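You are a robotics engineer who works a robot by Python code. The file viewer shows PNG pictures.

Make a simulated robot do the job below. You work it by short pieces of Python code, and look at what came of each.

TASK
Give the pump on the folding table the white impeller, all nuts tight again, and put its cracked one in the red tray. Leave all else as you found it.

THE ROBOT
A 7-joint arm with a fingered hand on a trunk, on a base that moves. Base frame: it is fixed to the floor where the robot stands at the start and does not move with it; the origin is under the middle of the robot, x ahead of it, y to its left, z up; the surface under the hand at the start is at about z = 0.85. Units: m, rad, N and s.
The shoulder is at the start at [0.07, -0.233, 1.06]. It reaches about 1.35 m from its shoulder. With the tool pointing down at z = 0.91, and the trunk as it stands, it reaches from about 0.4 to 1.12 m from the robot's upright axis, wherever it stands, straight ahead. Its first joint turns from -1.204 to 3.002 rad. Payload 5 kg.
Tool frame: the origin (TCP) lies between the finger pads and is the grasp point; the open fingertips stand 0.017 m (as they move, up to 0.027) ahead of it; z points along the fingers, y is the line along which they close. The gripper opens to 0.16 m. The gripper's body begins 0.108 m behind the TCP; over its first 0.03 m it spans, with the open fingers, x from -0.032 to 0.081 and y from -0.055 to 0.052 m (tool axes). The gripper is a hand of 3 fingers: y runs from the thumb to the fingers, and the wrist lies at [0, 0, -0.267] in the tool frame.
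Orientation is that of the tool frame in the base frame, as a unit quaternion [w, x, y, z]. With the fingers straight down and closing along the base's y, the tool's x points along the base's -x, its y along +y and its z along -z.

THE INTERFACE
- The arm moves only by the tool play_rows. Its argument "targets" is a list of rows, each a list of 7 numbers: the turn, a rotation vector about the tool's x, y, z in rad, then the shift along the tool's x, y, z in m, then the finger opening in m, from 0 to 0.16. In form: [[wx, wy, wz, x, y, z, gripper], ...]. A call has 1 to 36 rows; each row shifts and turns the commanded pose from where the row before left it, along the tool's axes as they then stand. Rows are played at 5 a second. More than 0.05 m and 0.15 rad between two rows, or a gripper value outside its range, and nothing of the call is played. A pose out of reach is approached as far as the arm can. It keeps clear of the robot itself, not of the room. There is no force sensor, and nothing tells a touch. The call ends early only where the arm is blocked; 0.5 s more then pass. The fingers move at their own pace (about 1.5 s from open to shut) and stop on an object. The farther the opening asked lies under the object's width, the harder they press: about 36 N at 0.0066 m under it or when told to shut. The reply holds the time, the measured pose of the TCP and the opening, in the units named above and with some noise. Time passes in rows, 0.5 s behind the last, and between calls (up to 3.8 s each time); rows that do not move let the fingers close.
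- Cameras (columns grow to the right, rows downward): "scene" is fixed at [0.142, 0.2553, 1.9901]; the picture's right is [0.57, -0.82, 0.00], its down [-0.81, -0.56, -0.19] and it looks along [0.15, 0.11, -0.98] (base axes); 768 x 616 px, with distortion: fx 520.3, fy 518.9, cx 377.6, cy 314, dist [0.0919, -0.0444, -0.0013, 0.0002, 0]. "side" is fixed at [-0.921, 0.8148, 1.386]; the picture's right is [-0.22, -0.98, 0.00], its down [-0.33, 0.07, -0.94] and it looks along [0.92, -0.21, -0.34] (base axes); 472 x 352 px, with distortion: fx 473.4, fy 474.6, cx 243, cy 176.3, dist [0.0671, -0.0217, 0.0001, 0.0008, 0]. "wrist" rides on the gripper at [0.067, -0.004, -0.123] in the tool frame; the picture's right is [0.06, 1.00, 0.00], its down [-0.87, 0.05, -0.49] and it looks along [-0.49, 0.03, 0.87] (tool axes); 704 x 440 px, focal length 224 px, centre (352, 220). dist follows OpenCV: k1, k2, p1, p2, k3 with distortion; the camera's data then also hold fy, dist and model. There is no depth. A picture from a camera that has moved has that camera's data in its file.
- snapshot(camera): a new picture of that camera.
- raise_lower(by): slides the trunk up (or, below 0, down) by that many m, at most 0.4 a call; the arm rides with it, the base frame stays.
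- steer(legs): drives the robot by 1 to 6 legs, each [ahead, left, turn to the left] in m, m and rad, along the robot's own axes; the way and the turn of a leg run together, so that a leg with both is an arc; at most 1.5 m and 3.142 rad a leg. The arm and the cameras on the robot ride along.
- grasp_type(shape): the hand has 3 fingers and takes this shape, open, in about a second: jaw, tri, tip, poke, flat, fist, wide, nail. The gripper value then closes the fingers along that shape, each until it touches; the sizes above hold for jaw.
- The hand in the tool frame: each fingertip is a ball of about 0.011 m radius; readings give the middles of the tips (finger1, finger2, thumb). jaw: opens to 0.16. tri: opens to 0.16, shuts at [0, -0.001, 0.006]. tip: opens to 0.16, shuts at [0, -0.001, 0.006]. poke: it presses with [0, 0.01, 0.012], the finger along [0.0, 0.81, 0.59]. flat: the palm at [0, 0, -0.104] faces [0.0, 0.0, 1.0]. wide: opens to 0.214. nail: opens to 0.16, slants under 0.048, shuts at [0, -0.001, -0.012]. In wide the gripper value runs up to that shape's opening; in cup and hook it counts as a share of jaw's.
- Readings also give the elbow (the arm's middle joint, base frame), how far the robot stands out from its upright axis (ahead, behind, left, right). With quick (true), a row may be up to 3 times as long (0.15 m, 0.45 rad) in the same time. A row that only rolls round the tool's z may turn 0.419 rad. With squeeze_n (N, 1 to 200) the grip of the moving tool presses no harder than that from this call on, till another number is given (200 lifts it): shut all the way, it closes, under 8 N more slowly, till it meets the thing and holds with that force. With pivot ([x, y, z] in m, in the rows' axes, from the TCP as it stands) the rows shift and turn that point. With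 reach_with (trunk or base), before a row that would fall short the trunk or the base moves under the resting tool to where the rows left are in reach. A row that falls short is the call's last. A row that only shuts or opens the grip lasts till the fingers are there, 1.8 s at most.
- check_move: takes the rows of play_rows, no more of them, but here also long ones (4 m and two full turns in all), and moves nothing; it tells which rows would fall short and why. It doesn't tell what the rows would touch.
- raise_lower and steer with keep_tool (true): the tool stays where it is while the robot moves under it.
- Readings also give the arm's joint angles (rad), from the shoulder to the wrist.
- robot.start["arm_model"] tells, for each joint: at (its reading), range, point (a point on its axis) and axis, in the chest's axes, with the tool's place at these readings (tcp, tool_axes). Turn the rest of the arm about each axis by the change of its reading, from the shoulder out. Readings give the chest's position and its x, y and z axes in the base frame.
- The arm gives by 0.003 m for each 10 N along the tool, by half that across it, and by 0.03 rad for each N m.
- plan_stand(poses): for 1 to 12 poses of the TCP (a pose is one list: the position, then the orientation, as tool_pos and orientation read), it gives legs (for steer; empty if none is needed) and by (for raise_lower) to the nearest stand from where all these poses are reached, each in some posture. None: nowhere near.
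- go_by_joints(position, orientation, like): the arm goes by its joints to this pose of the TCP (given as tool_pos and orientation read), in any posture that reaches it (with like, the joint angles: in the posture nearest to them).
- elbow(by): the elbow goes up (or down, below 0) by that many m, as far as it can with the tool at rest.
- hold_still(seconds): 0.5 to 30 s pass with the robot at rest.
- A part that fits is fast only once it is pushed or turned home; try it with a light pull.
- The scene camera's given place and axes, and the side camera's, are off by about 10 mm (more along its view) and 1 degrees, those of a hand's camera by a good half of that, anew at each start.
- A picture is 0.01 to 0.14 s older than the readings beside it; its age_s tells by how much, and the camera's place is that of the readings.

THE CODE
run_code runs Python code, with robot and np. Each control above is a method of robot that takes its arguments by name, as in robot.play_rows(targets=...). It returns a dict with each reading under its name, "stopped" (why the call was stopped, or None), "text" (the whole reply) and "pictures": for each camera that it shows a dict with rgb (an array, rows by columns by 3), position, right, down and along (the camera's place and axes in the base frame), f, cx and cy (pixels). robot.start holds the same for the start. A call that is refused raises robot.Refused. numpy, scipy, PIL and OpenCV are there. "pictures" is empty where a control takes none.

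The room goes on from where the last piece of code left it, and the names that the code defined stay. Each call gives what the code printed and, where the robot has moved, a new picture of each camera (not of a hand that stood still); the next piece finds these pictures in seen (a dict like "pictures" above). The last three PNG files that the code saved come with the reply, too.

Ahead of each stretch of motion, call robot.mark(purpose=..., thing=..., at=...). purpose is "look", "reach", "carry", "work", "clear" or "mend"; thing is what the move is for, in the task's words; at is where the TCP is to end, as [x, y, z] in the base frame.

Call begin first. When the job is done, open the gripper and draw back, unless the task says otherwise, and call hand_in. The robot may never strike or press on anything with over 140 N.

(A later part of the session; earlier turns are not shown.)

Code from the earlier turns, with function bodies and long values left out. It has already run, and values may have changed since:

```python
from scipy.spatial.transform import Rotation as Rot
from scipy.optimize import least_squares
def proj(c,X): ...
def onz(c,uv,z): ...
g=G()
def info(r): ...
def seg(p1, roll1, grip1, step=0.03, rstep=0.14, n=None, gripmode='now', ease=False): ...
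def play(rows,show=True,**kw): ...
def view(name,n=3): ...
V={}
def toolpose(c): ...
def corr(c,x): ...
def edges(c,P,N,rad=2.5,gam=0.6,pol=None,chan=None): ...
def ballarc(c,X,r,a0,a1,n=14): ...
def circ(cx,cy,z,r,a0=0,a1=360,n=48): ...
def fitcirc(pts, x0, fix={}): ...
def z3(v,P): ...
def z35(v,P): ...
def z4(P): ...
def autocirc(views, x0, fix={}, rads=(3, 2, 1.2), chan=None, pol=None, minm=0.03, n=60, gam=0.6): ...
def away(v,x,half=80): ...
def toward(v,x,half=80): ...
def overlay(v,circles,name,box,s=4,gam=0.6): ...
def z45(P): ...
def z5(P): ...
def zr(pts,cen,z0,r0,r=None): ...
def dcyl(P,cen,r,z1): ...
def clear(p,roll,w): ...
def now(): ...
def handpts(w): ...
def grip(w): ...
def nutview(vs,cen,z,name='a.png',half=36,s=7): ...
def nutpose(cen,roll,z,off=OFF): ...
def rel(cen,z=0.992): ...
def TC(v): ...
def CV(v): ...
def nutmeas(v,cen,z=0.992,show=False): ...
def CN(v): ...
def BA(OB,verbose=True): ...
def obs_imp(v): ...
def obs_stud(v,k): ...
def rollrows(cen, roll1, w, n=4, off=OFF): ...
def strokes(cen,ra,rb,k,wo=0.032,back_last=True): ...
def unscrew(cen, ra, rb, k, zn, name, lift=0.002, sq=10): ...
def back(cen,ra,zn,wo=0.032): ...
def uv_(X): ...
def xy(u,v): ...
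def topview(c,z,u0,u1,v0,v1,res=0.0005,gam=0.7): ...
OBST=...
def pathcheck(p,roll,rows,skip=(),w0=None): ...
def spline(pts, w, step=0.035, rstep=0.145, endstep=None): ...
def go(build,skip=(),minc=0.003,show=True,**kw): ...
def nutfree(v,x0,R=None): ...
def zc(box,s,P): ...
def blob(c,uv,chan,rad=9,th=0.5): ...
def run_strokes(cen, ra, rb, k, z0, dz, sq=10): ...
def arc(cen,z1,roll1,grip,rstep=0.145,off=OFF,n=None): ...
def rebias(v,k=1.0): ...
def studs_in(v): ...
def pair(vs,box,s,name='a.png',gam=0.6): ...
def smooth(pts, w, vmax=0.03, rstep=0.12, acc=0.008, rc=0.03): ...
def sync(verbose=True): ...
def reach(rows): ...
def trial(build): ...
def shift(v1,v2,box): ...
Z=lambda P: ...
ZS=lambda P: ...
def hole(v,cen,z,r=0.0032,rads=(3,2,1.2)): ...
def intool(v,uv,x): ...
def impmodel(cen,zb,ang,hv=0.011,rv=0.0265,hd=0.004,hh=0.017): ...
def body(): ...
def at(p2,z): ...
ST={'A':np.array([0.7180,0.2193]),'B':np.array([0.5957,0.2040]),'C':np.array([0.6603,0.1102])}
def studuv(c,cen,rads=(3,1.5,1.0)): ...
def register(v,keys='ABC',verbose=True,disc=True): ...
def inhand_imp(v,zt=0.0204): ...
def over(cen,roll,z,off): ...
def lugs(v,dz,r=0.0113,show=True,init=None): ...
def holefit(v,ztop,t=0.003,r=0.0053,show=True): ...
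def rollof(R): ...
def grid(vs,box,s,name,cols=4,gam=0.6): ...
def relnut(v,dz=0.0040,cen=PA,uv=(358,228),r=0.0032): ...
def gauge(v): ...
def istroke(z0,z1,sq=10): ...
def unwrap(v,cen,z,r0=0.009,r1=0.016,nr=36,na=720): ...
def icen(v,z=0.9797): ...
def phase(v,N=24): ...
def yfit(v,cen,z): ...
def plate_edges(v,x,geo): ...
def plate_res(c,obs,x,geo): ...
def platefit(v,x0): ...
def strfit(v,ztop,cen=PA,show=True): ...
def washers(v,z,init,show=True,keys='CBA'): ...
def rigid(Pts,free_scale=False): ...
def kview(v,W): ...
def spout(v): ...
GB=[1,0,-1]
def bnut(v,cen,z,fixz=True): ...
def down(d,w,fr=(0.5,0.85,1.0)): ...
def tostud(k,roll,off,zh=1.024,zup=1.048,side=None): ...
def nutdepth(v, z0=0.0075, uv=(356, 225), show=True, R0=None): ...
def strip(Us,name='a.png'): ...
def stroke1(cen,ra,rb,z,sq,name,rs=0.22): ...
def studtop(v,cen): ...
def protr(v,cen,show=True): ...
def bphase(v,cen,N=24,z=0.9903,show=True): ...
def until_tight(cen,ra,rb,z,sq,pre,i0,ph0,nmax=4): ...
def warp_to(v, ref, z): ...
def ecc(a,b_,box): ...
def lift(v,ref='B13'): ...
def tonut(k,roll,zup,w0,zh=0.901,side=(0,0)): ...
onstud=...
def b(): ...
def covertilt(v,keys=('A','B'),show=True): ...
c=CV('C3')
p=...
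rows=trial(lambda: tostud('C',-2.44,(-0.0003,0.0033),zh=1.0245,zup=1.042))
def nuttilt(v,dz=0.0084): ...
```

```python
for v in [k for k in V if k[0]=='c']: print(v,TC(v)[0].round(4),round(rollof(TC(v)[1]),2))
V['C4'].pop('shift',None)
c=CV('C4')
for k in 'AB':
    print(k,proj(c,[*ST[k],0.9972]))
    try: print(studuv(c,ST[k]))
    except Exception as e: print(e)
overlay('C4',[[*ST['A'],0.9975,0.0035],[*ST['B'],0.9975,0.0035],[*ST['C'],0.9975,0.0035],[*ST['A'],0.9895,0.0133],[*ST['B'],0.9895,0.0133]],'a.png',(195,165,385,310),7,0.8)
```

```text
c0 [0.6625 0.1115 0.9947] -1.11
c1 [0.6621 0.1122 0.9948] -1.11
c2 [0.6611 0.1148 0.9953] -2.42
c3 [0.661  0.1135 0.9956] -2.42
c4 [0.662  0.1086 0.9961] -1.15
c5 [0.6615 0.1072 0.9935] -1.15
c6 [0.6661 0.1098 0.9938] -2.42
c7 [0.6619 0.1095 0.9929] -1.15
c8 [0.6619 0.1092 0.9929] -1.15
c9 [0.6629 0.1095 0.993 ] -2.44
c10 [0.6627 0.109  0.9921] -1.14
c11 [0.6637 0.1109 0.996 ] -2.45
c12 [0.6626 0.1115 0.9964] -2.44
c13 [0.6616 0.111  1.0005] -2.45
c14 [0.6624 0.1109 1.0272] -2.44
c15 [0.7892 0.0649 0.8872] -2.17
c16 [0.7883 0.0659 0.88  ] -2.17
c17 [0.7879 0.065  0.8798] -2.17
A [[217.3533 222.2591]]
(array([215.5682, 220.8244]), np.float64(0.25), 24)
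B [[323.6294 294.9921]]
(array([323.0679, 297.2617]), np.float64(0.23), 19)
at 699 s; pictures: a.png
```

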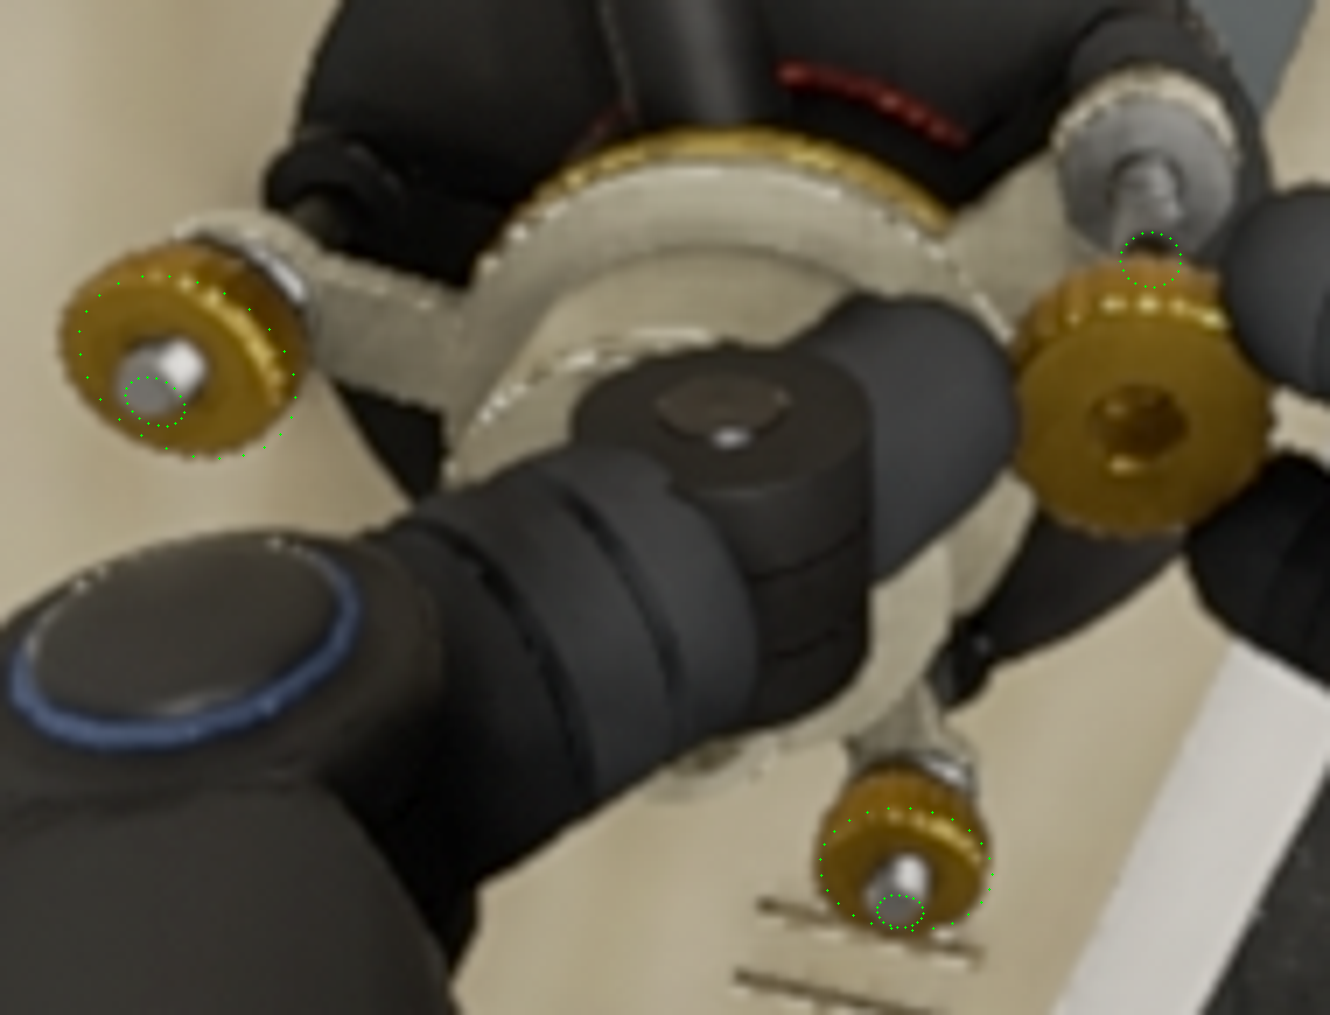

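```python
from PIL import Image
def axisov(v,S,box=(335,172,380,222),s=14):
    overlay(v,[[*S,0.9975,0.0035],[*S,0.9770,0.011],[*S,0.9770,0.004]],'t.png',box,s,0.8); return Image.open('t.png').copy()
# A: stud position from A9 (tip seen), carried to A5/A4 by the stud B + washer change
ims=[]
for v in ['A4','A5','A7']:
    register(v,'B',disc=True); onstud(v,'A',0.0083,ov=False)
c=CV('A7'); p,R=TC('A7'); h=onz(c,(358,224.3),p[2]+V['A7']['shift'][2]-0.0083)
ims=[axisov('A7',h[:2]),axisov('C4',ST['C']),axisov('c14',ST['C'])]
W=sum(i.width for i in ims); o=Image.new('RGB',(W,ims[0].height)); x0=0
for i in ims: o.paste(i,(x0,0)); x0+=i.width
o.save('a.png'); import os; os.remove('t.png')
```

```text
A4 shift [-1.42  0.27 -0.09] ['B'] 75 res [-0.2 -0.3  0.6 -1.4]
A4 TCP [0.7194 0.2172 1.0251] hole uv [358.19 224.55] off stud, tool mm [1.23 1.27]
A5 shift [-0.59 -0.57 -0.29] ['B'] 72 res [-0.2 -0.6  0.2 -1.4]
A5 TCP [0.7205 0.2164 1.0196] hole uv [358.31 224.72] off stud, tool mm [1.18 0.06]
A7 shift [-1.57 -0.51 -0.7 ] ['B'] 72 res [-0.4 -0.6  0.9 -1.6]
A7 TCP [0.7212 0.217  1.0146] hole uv [357.98 224.27] off stud, tool mm [ 0.66 -0.55]
at 699 s; pictures: a.png
```

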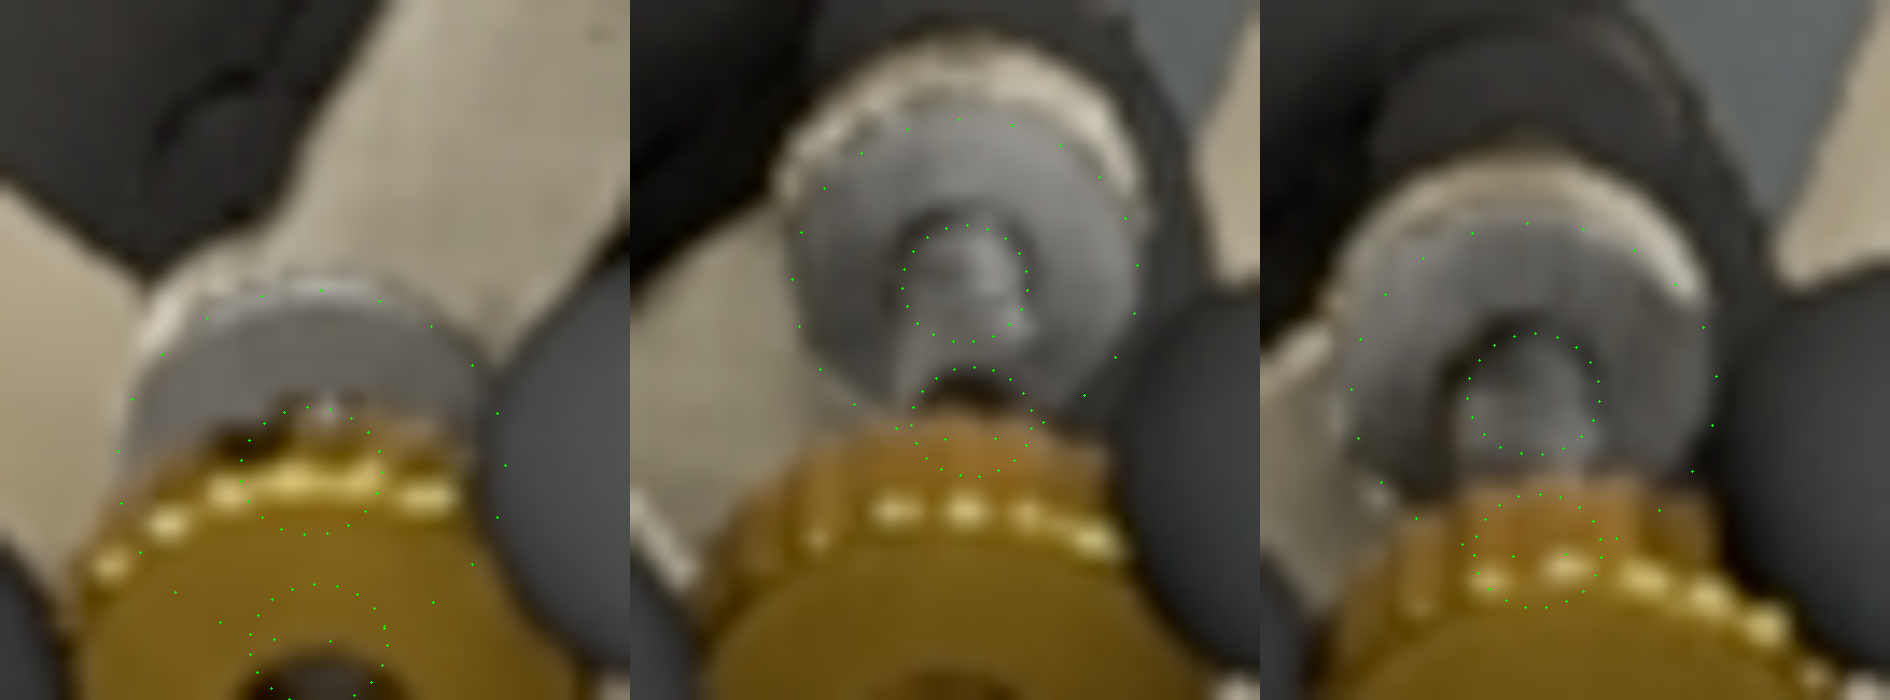

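```python
p0=g.p.copy(); d=g.R@np.array([0.0011,0.0017,0.0]); rows=[]
for f,h in ((0.6,0.3),(1.0,0.7),(1.0,0.92),(1.0,1.0)): rows+=seg(p0+d*f+[0,0,-0.0202*h],g.roll,0.0,n=1)
r=play(rows)
view('C5',4); print(TC('C5')[0],g.p+g.b)
onstud('C5','C',0.0084,uv=(357.5,225.3),ov=False)
ims=[axisov('C4',ST['C']),axisov('C5',ST['C'],box=(335,182,380,232))]
W=sum(i.width for i in ims); o=Image.new('RGB',(W,ims[0].height)); x0=0
for i in ims: o.paste(i,(x0,0)); x0+=i.width
o.save('a.png'); os.remove('t.png')
```

```text
t 699.7 pos [0.6613, 0.1125, 1.0198] cmd [0.6646 0.1123 1.011 ] roll -2.44 dR [ 0.     0.    -0.007] w 0.0186 stop None
  tips [[0.0152, 0.0205, 0.006], [-0.0147, 0.0191, 0.0059], [0.0003, -0.0197, 0.0041]] q [2.478, 0.11, -2.089, 1.78, -0.984, 0.798, -0.764]
[0.6627 0.1123 1.0194] [0.6631 0.1125 1.0204]
C5 TCP [0.6627 0.1123 1.0194] hole uv [357.76 225.4 ] off stud, tool mm [-0.24  0.31]
at 700 s; pictures: scene, wrist, side, a.png
```

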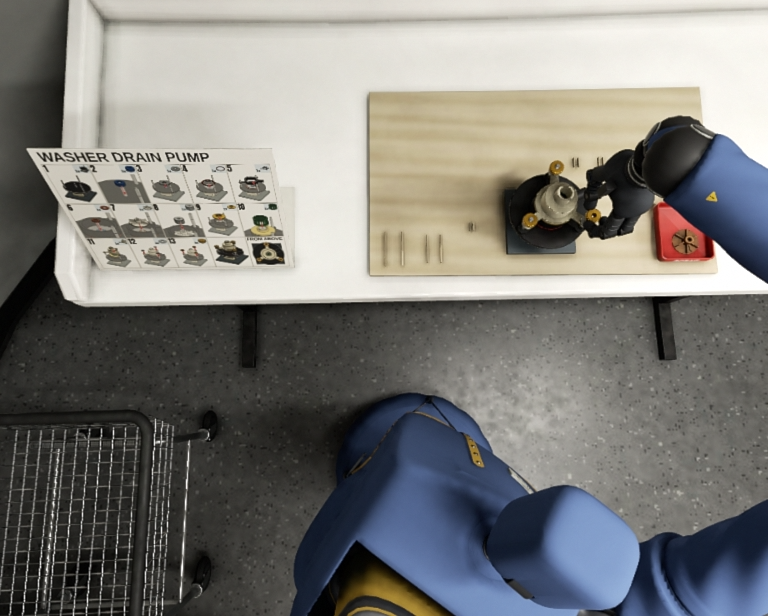

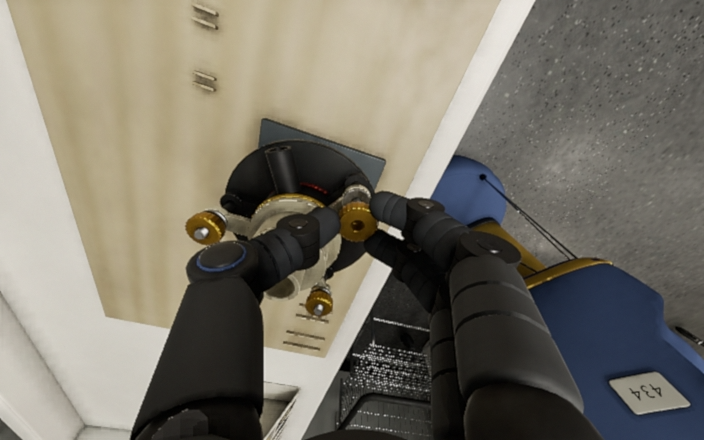

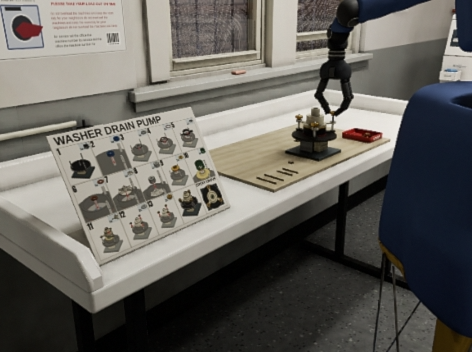

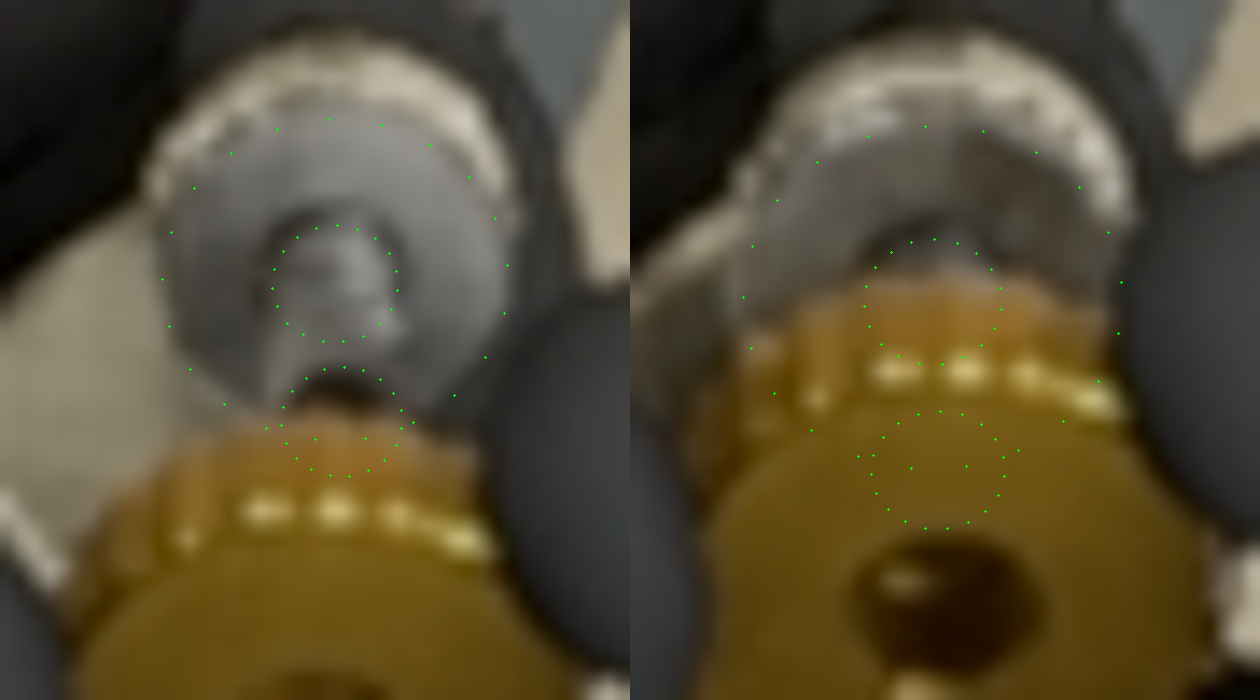

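```python
r=play(down([0.0003,-0.0006,0.0],0.0,(1.0,))+down([0,0,0.0052],0.0,(0.3,0.55,0.8,1.0)))
view('C6',4); print(TC('C6')[0],g.p+g.b)
onstud('C6','C',0.0084,uv=(357.5,225.3),ov=False)
grid(['C5','C6'],(320,175,395,255),9,'b.png',2,0.7)
```

```text
t 700.9 pos [0.6617, 0.1127, 1.0168] cmd [0.6653 0.1126 1.0058] roll -2.44 dR [-0.001 -0.002 -0.007] w 0.0186 stop None
  tips [[0.0152, 0.0205, 0.006], [-0.0147, 0.0191, 0.0059], [0.0003, -0.0197, 0.0041]] q [2.473, 0.11, -2.091, 1.78, -0.983, 0.791, -0.763]
[0.6628 0.1126 1.0163] [0.6637 0.1128 1.0152]
C6 TCP [0.6628 0.1126 1.0163] hole uv [357.88 225.65] off stud, tool mm [-0.57  0.11]
at 701 s; pictures: scene, wrist, side, b.png
```

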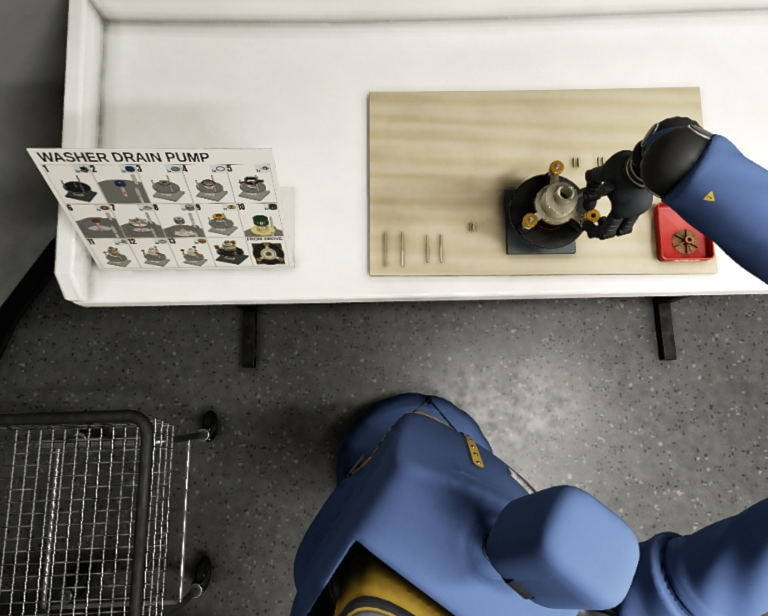

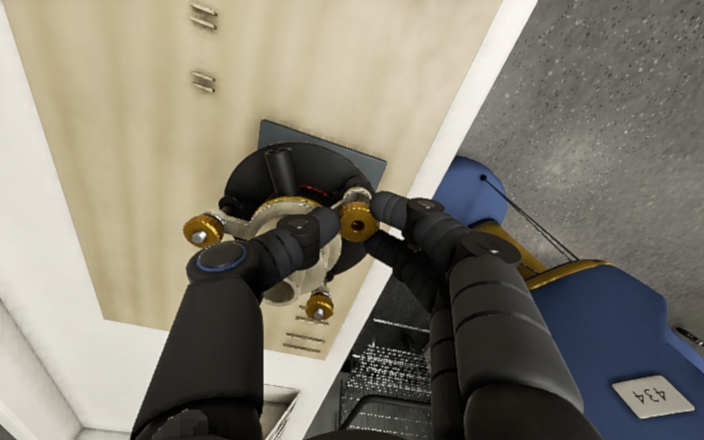

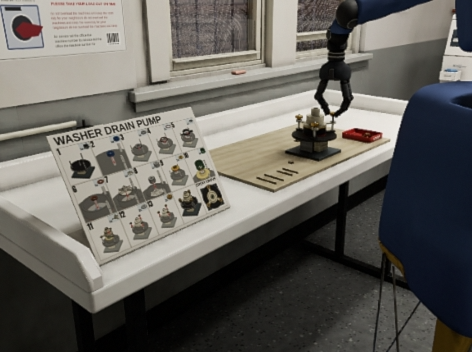

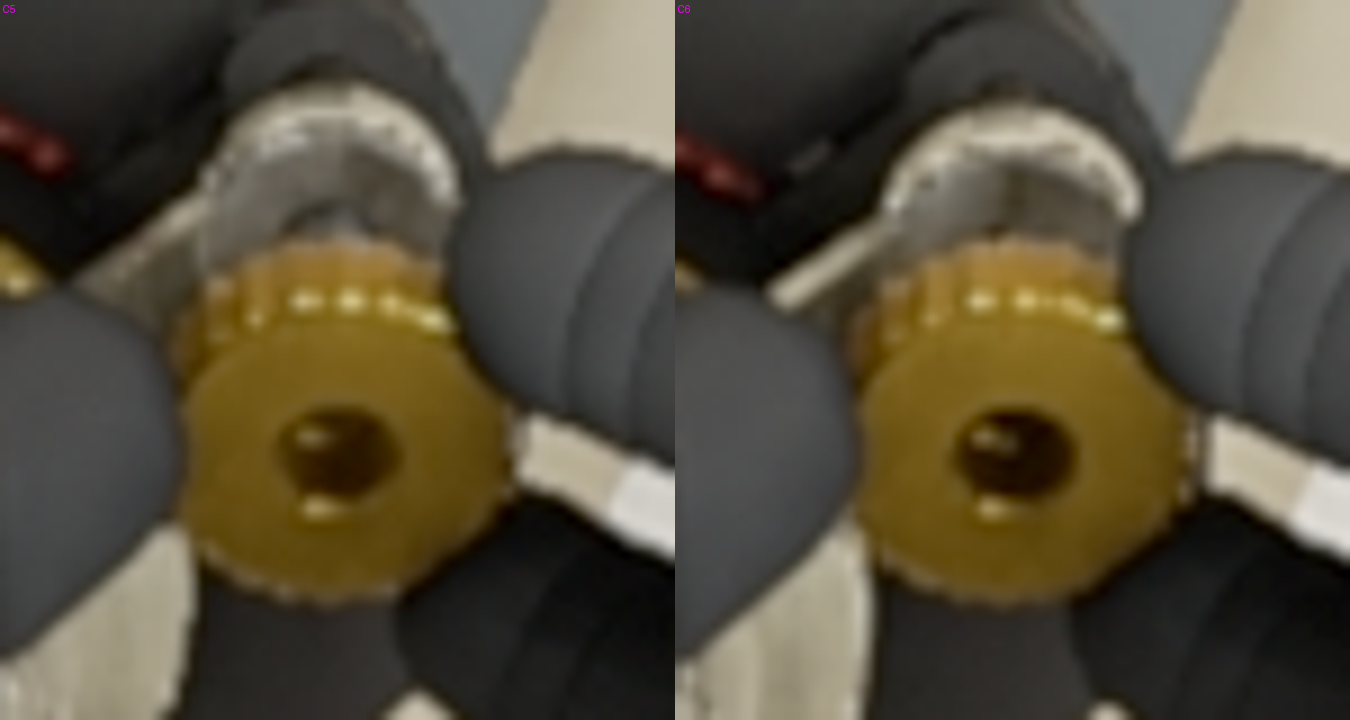

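```python
import cv2
def relmove(v0,v1,pts):
    c0=CV(v0); c1=CV(v1); g0=cv2.cvtColor(np.uint8(V[v0]['rgb']),cv2.COLOR_RGB2GRAY); g1=cv2.cvtColor(np.uint8(V[v1]['rgb']),cv2.COLOR_RGB2GRAY)
    X=np.array([onz(c0,uv,z) for uv,z in pts]); P0=np.float32([uv for uv,z in pts]); G=np.float32(proj(c1,X))
    P1,st,er=cv2.calcOpticalFlowPyrLK(g0,g1,P0.reshape(-1,1,2)-0.5,G.reshape(-1,1,2).copy()-0.5,winSize=(17,17),maxLevel=0,flags=cv2.OPTFLOW_USE_INITIAL_FLOW); P1=P1.reshape(-1,2)+0.5
    def f(s):
        Q=Rot.from_rotvec(s[3:]).as_matrix(); p,_=TC(v1)
        d=dict(c1,position=p+Q@(c1['position']-p)+s[:3],right=Q@c1['right'],down=Q@c1['down'],along=Q@c1['along'])
        return np.r_[(proj(d,X)-P1).ravel()/0.15,s[3:]/0.003]
    s=least_squares(f,np.zeros(6),x_scale=0.001,loss='soft_l1'); p0,R0=TC(v0); p1,R1=TC(v1)
    print(v0,v1,'move in tool mm',(R0.T@(p1+s.x[:3]-p0)*1000).round(2),'res',np.abs(s.fun[:-3]*0.15).round(1))
pts=[((205,226),0.993),((319,303),0.993),((205,14),0.862),((205,80),0.862),((262,120),0.872),((383,162),0.872),((277,151),0.95),((304,340),0.862),((107,316),0.86),((316,188),0.94),((355,187),0.972)]
relmove('C5','C6',pts)
```

```text
C5 C6 move in tool mm [ 0.61 -0.4   3.66] res [ 0.   0.2  0.5  0.4  0.3  0.   0.2  0.1  0.4  0.2  0.   0.   0.1  0.1 34.9  6.2  0.1  0.1  0.4  0.   1.   0.3]
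at 701 s; pictures: none, as the robot has not moved
```

```python
r=play(down([0,0,0.003],0.0,(0.35,0.7,1.0)))
view('C7',4); print(TC('C7')[0],g.p+g.b)
pts=[((203,229),0.993),((319,305),0.993),((204,14),0.862),((203,80),0.862),((260,120),0.872),((385,162),0.872),((277,151),0.95),((103,319),0.86),((316,189),0.94),((355,189),0.972)]
relmove('C6','C7',pts)
grid(['C5','C6','C7'],(320,175,395,255),7,'b.png',3,0.7)
```

```text
t 701.8 pos [0.6631, 0.1112, 1.0125] cmd [0.6653 0.1126 1.0028] roll -2.44 dR [ 0.     0.    -0.007] w 0.0187 stop None
  tips [[0.0152, 0.0205, 0.006], [-0.0147, 0.0191, 0.0059], [0.0003, -0.0197, 0.0041]] q [2.47, 0.11, -2.091, 1.782, -0.983, 0.787, -0.761]
[0.6631 0.1115 1.0127] [0.6637 0.1128 1.0122]
C6 C7 move in tool mm [ 0.02 -0.14  2.8 ] res [0.1 0.1 0.  0.  1.4 0.4 0.1 0.2 0.1 0.3 0.3 0.1 0.1 0.  0.  0.  1.2 0.7 0.  0.4]
at 702 s; pictures: scene, wrist, side, b.png
```

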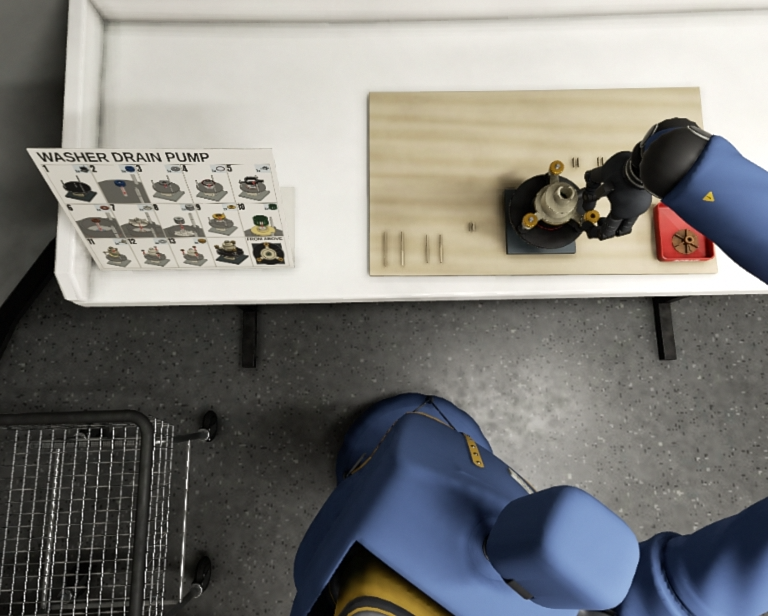

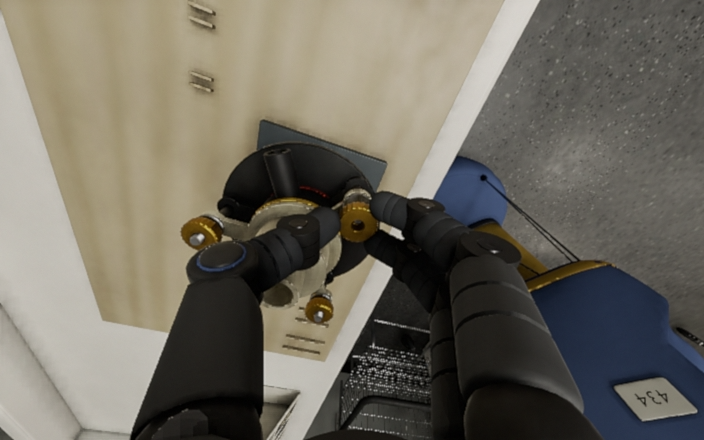

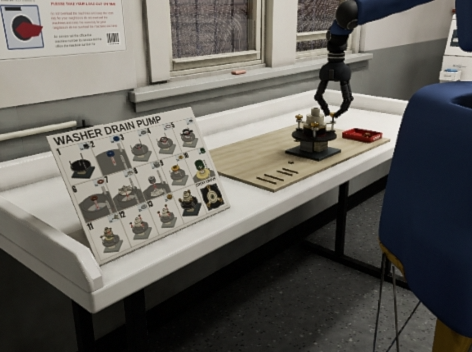

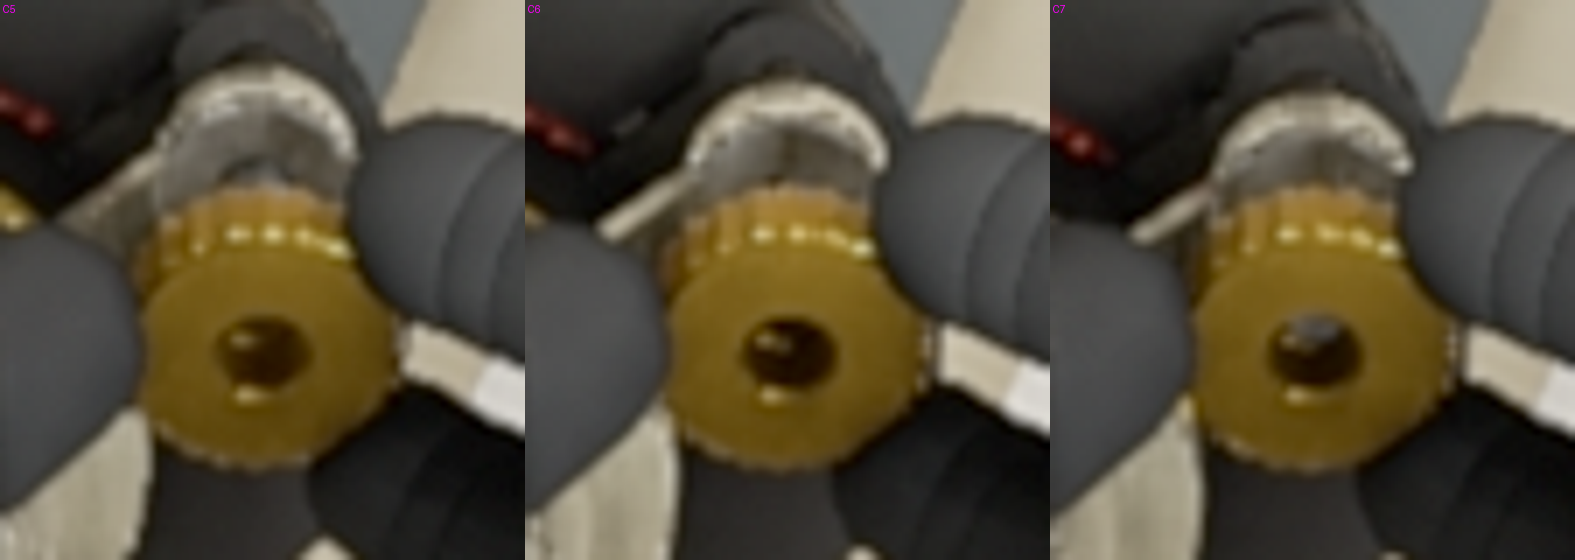

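```python
r=play(down([0,0,0.0125],0.0,(0.25,0.55,0.8,0.93,1.0)))
view('C8',4); print(TC('C8')[0],g.p+g.b)
SC=np.array(ST['C'])
try: protr('C8',SC)
except Exception as e: print(e)
grid(['c12','C7','C8'],(320,175,395,255),7,'b.png',3,0.7)
for v in ['c9','c11','c12','c13']:
    try: protr(v,SC)
    except Exception as e: print(v,e)
```

```text
t 702.9 pos [0.6623, 0.1115, 1.001] cmd [0.6653 0.1126 0.9903] roll -2.44 dR [-0.001  0.003 -0.007] w 0.0184 stop None
  tips [[0.0153, 0.0195, 0.0044], [-0.0147, 0.0191, 0.0059], [0.0003, -0.0197, 0.0041]] q [2.454, 0.112, -2.089, 1.794, -0.977, 0.768, -0.75]
[0.6628 0.1119 1.001 ] [0.6637 0.1128 0.9997]
C8 roll -2.43 stud out mm 5.12 0.11 0.37 stud in tool [-0.1  3.3 10.5]
c9 roll -2.44 stud out mm 6.14 0.1 0.3 stud in tool [-1.2  1.2  2.5]
c11 roll -2.45 stud out mm 5.81 0.15 0.32 stud in tool [-2.2  2.4  5.5]
c12 roll -2.44 stud out mm 4.04 0.07 0.42 stud in tool [-0.5  2.   5.9]
c13 roll -2.45 stud out mm -0.87 0.2 0.05 stud in tool [-1.2  2.1 10. ]
at 703 s; pictures: scene, wrist, side, b.png
```

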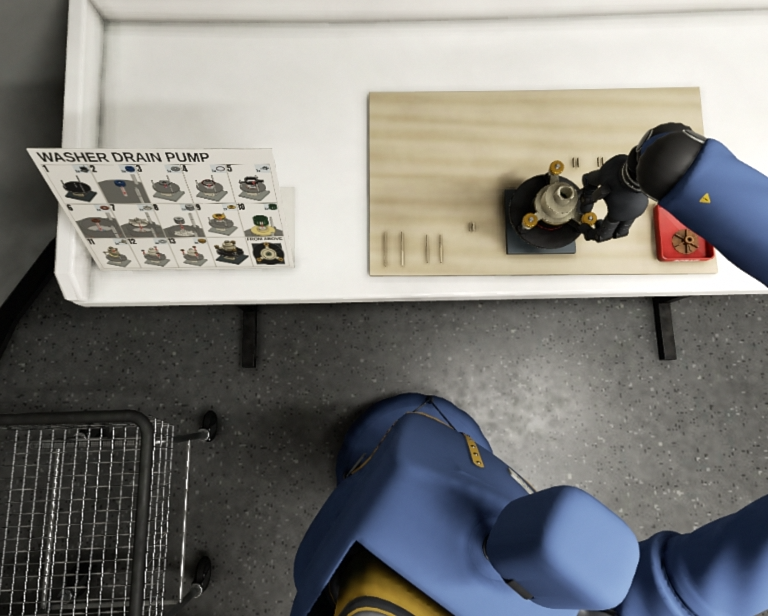

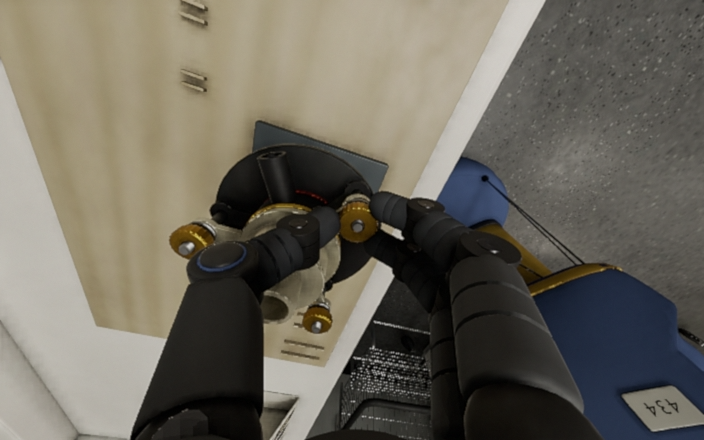

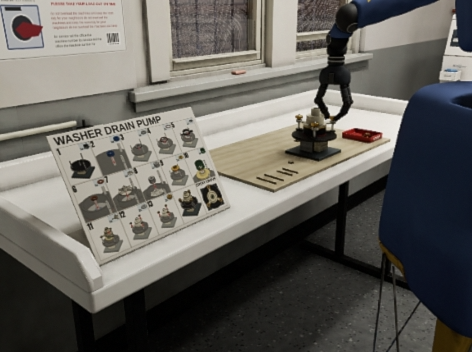

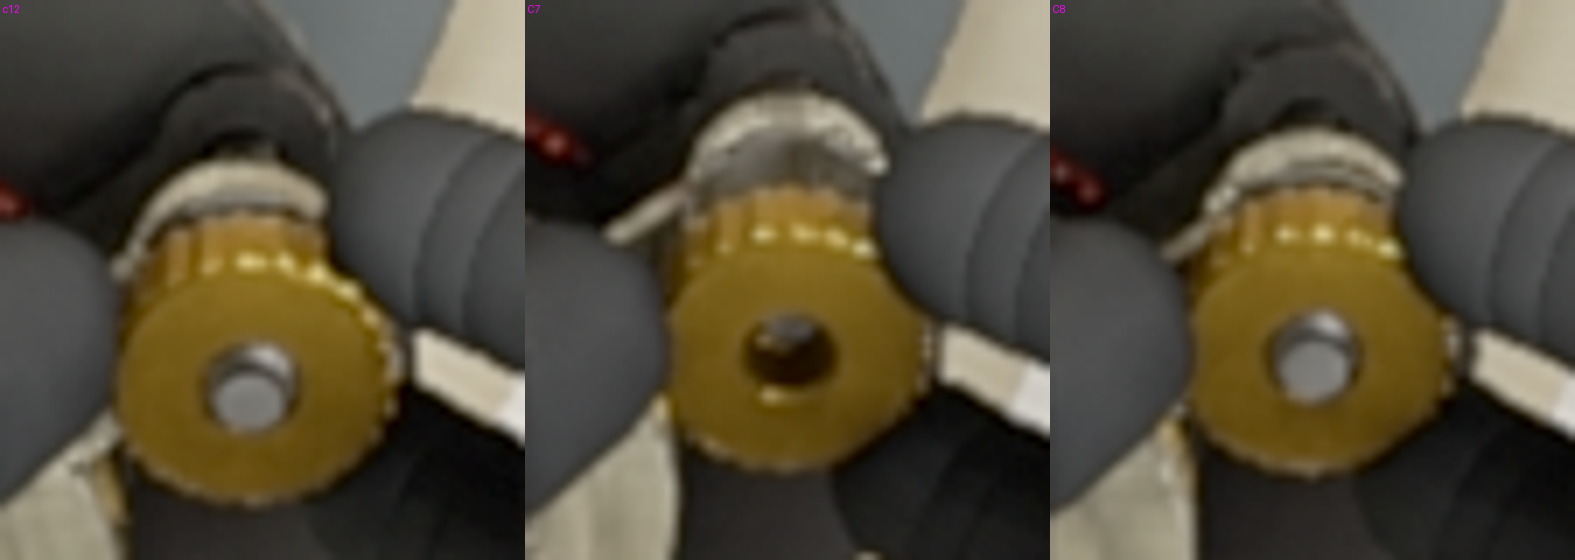

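```python
robot.mark(purpose='work',thing='third brass nut',at=[*SC,0.9955])
g.b[:2]=(np.r_[SC,0]-g.R@[0,0.0033,0]-g.p)[:2]; g.b[2]=0.0098; print(g.b)
OBST.pop('nutC',None); OBST['nC']=(SC,0.0138,0.9925)
def b():
    return arc(SC,g.p[2]+g.b[2]-0.0005,-1.16,0.0,rstep=0.22,off=0.0033)+back(SC,-2.44,0.9958)
r=go(b,skip=('C','lugC','nC'),minc=0.002,quick=True,squeeze_n=10)
view('C9',4); protr('C9',SC); U,ph=bphase('C9',SC); print(TC('C9')[0], g.p+g.b)
grid(['c2','C8','C9'],(320,175,395,255),7,'b.png',3,0.7)
```

```text
[-0.0028  0.0001  0.0098]
rows 11 clearance (np.float64(0.0018), 'dome', 10)
Traceback (most recent call last):
  File "code211", line 6, in <module>
    r=go(b,skip=('C','lugC','nC'),minc=0.002,quick=True,squeeze_n=10)
  File "code37", line 39, in go
    g.p,g.roll,g.grip=p,a,w; g.R=Rroll(a); raise RuntimeError('too close')
                                           ^^^^^^^^^^^^^^^^^^^^^^^^^^^^^^^
RuntimeError: too close
at 703 s; pictures: none, as the robot has not moved
```

```python
for v in ['c2','c3','c6','c9','c11','c12']:
    rd=V[v]['read']; p,R=TC(v); w=rd.get('gripper',rd.get('opening'))
    S=np.vstack([handpts(max(w,0.018)),body()]); P=p+S[:,:3]@R.T
    print(v,p.round(4),w,'dome clearance',(dcyl(P,*OBST['dome'])-S[:,3]).min().round(4))
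print(OBST['dome'])
for wo,ra in ((0.032,-2.44),(0.030,-2.44),(0.032,-2.38),(0.030,-2.38),(0.032,-2.34)):
    rows=trial(lambda: arc(SC,g.p[2]+g.b[2]-0.0005,-1.16,0.0,rstep=0.22,off=0.0033)+back(SC,ra,0.9935,wo)); print(wo,ra,pathcheck(g.p,g.roll,rows,('C','lugC','nC')))
```

```text
Traceback (most recent call last):
  File "code212", line 3, in <module>
    S=np.vstack([handpts(max(w,0.018)),body()]); P=p+S[:,:3]@R.T
                         ~~~^^^^^^^^^
TypeError: '>' not supported between instances of 'float' and 'NoneType'
at 703 s; pictures: none, as the robot has not moved
```

```python
print(V['c9']['read'].keys())
key=[k for k in V['c9']['read'] if 'grip' in k or 'open' in k][0]
for v in ['c2','c3','c6','c9','c11','c12']:
    rd=V[v]['read']; p,R=TC(v); w=rd[key]
    S=np.vstack([handpts(max(w,0.018)),body()]); P=p+S[:,:3]@R.T
    print(v,p.round(4),w,'dome clearance',(dcyl(P,*OBST['dome'])-S[:,3]).min().round(4))
print(OBST['dome'])
for wo,ra in ((0.032,-2.44),(0.030,-2.44),(0.032,-2.38),(0.030,-2.38),(0.032,-2.34)):
    rows=trial(lambda: arc(SC,g.p[2]+g.b[2]-0.0005,-1.16,0.0,rstep=0.22,off=0.0033)+back(SC,ra,0.9935,wo)); print(wo,ra,pathcheck(g.p,g.roll,rows,('C','lugC','nC')))
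```

```text
dict_keys(['stopped', 'text', 't', 'tool_pos', 'orientation', 'gripper_width', 'shape', 'fingertips', 'joint angles', 'elbow', "joints allow a turn about the tool's z of", 'trunk travel left (down, up)', 'robot x, y, heading', 'stands out', 'chest position', 'chest axes'])
c2 [0.6611 0.1148 0.9953] 0.0066 dome clearance 0.001
c3 [0.661  0.1135 0.9956] 0.0353 dome clearance 0.0006
c6 [0.6661 0.1098 0.9938] 0.013 dome clearance 0.0076
c9 [0.6629 0.1095 0.993 ] 0.0164 dome clearance 0.0053
c11 [0.6637 0.1109 0.996 ] 0.0115 dome clearance 0.0049
c12 [0.6626 0.1115 0.9964] 0.0182 dome clearance 0.0038
(array([0.6604, 0.1795]), 0.032, 1.005)
0.032 -2.44 (np.float64(0.0013), 'dome', 10)
0.03 -2.44 (np.float64(0.0015), 'dome', 10)
0.032 -2.38 (np.float64(0.0037), 'dome', 10)
0.03 -2.38 (np.float64(0.0039), 'dome', 10)
0.032 -2.34 (np.float64(0.0053), 'dome', 10)
at 703 s; pictures: none, as the robot has not moved
```

```python
RA,RB=-2.39,-1.11
def b():
    return arc(SC,g.p[2]+g.b[2]-0.0005,RB-0.05,0.0,rstep=0.22,off=0.0033)+back(SC,RA,0.9958)
r=go(b,skip=('C','lugC','nC'),minc=0.002,quick=True,squeeze_n=10)
view('C9',4); protr('C9',SC); U,ph=bphase('C9',SC); print(TC('C9')[0], g.p+g.b)
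grid(['c2','C8','C9'],(320,175,395,255),7,'b.png',3,0.7)
rows=trial(lambda: grip(0.0)+arc(SC,0.9935,RB,0.0,rstep=0.33)+back(SC,RA,0.9935)); print(pathcheck(g.p,g.roll,rows,('C','lugC','nC')))
```

```text
rows 11 clearance (np.float64(0.0037), 'dome', 10)
t 706.5 pos [0.6616, 0.1112, 0.994] cmd [0.6645 0.1115 0.986 ] roll -2.39 dR [ 0.001 -0.003 -0.002] w 0.0322 stop None
  tips [[0.0148, 0.0258, 0.0057], [-0.014, 0.0266, 0.0064], [0.0005, -0.028, 0.0056]] q [2.447, 0.117, -2.084, 1.805, -0.981, 0.752, -0.702]
C9 roll -2.39 stud out mm 4.42 0.11 0.25 stud in tool [0.4 1.6 4.3]
C9 roll -2.388 phase world 0.124 tool 0.156 amp 2.4
[0.6621 0.1108 0.9948] [0.6617 0.1117 0.9958]
(np.float64(0.0024), 'flange', 5)
at 706 s; pictures: scene, wrist, side, b.png
```

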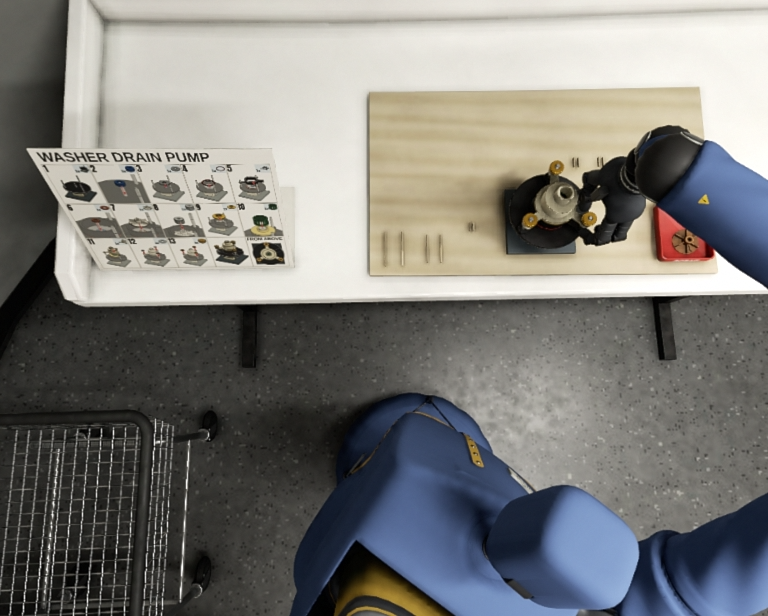

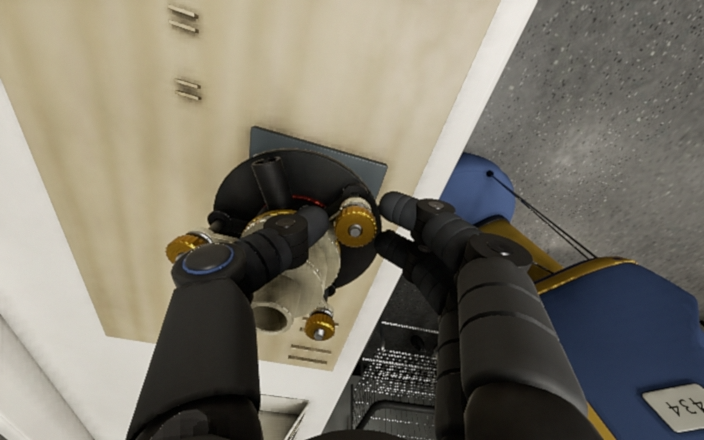

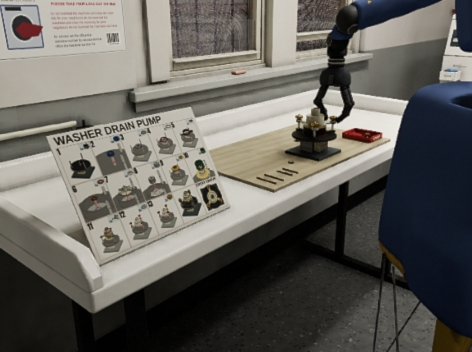

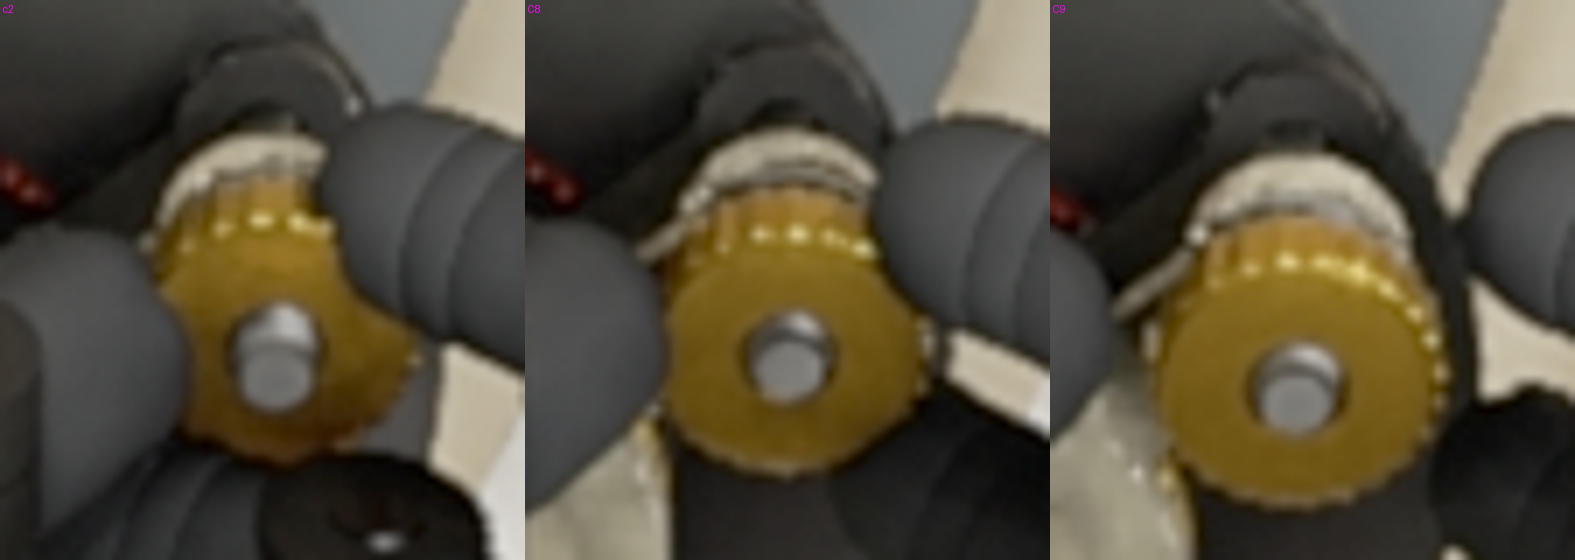

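```python
g.b[2]=0.0094
r=run_strokes(SC,RA,RB,3,0.9955,-0.00015,sq=10); info(r)
view('C10',4); protr('C10',SC); U,ph=bphase('C10',SC); print(TC('C10')[0], g.p+g.b)
grid(['c2','C9','C10'],(320,175,395,255),7,'b.png',3,0.7)
```

```text
t 716.8 pos [0.6613, 0.1111, 0.9938] cmd [0.6645 0.1115 0.9857] roll -2.39 dR [ 0.002  0.006 -0.006] w 0.0308 stop None
  tips [[0.0148, 0.0258, 0.0057], [-0.0151, 0.0261, 0.006], [0.0005, -0.028, 0.0056]] q [2.445, 0.119, -2.084, 1.799, -0.981, 0.761, -0.702]
C10 roll -2.38 stud out mm 5.34 0.13 0.24 stud in tool [0.4 1.2 4.1]
C10 roll -2.385 phase world 0.156 tool 0.185 amp 2.7
[0.6611 0.1103 0.9946] [0.6617 0.1117 0.9951]
at 717 s; pictures: scene, wrist, side, b.png
```

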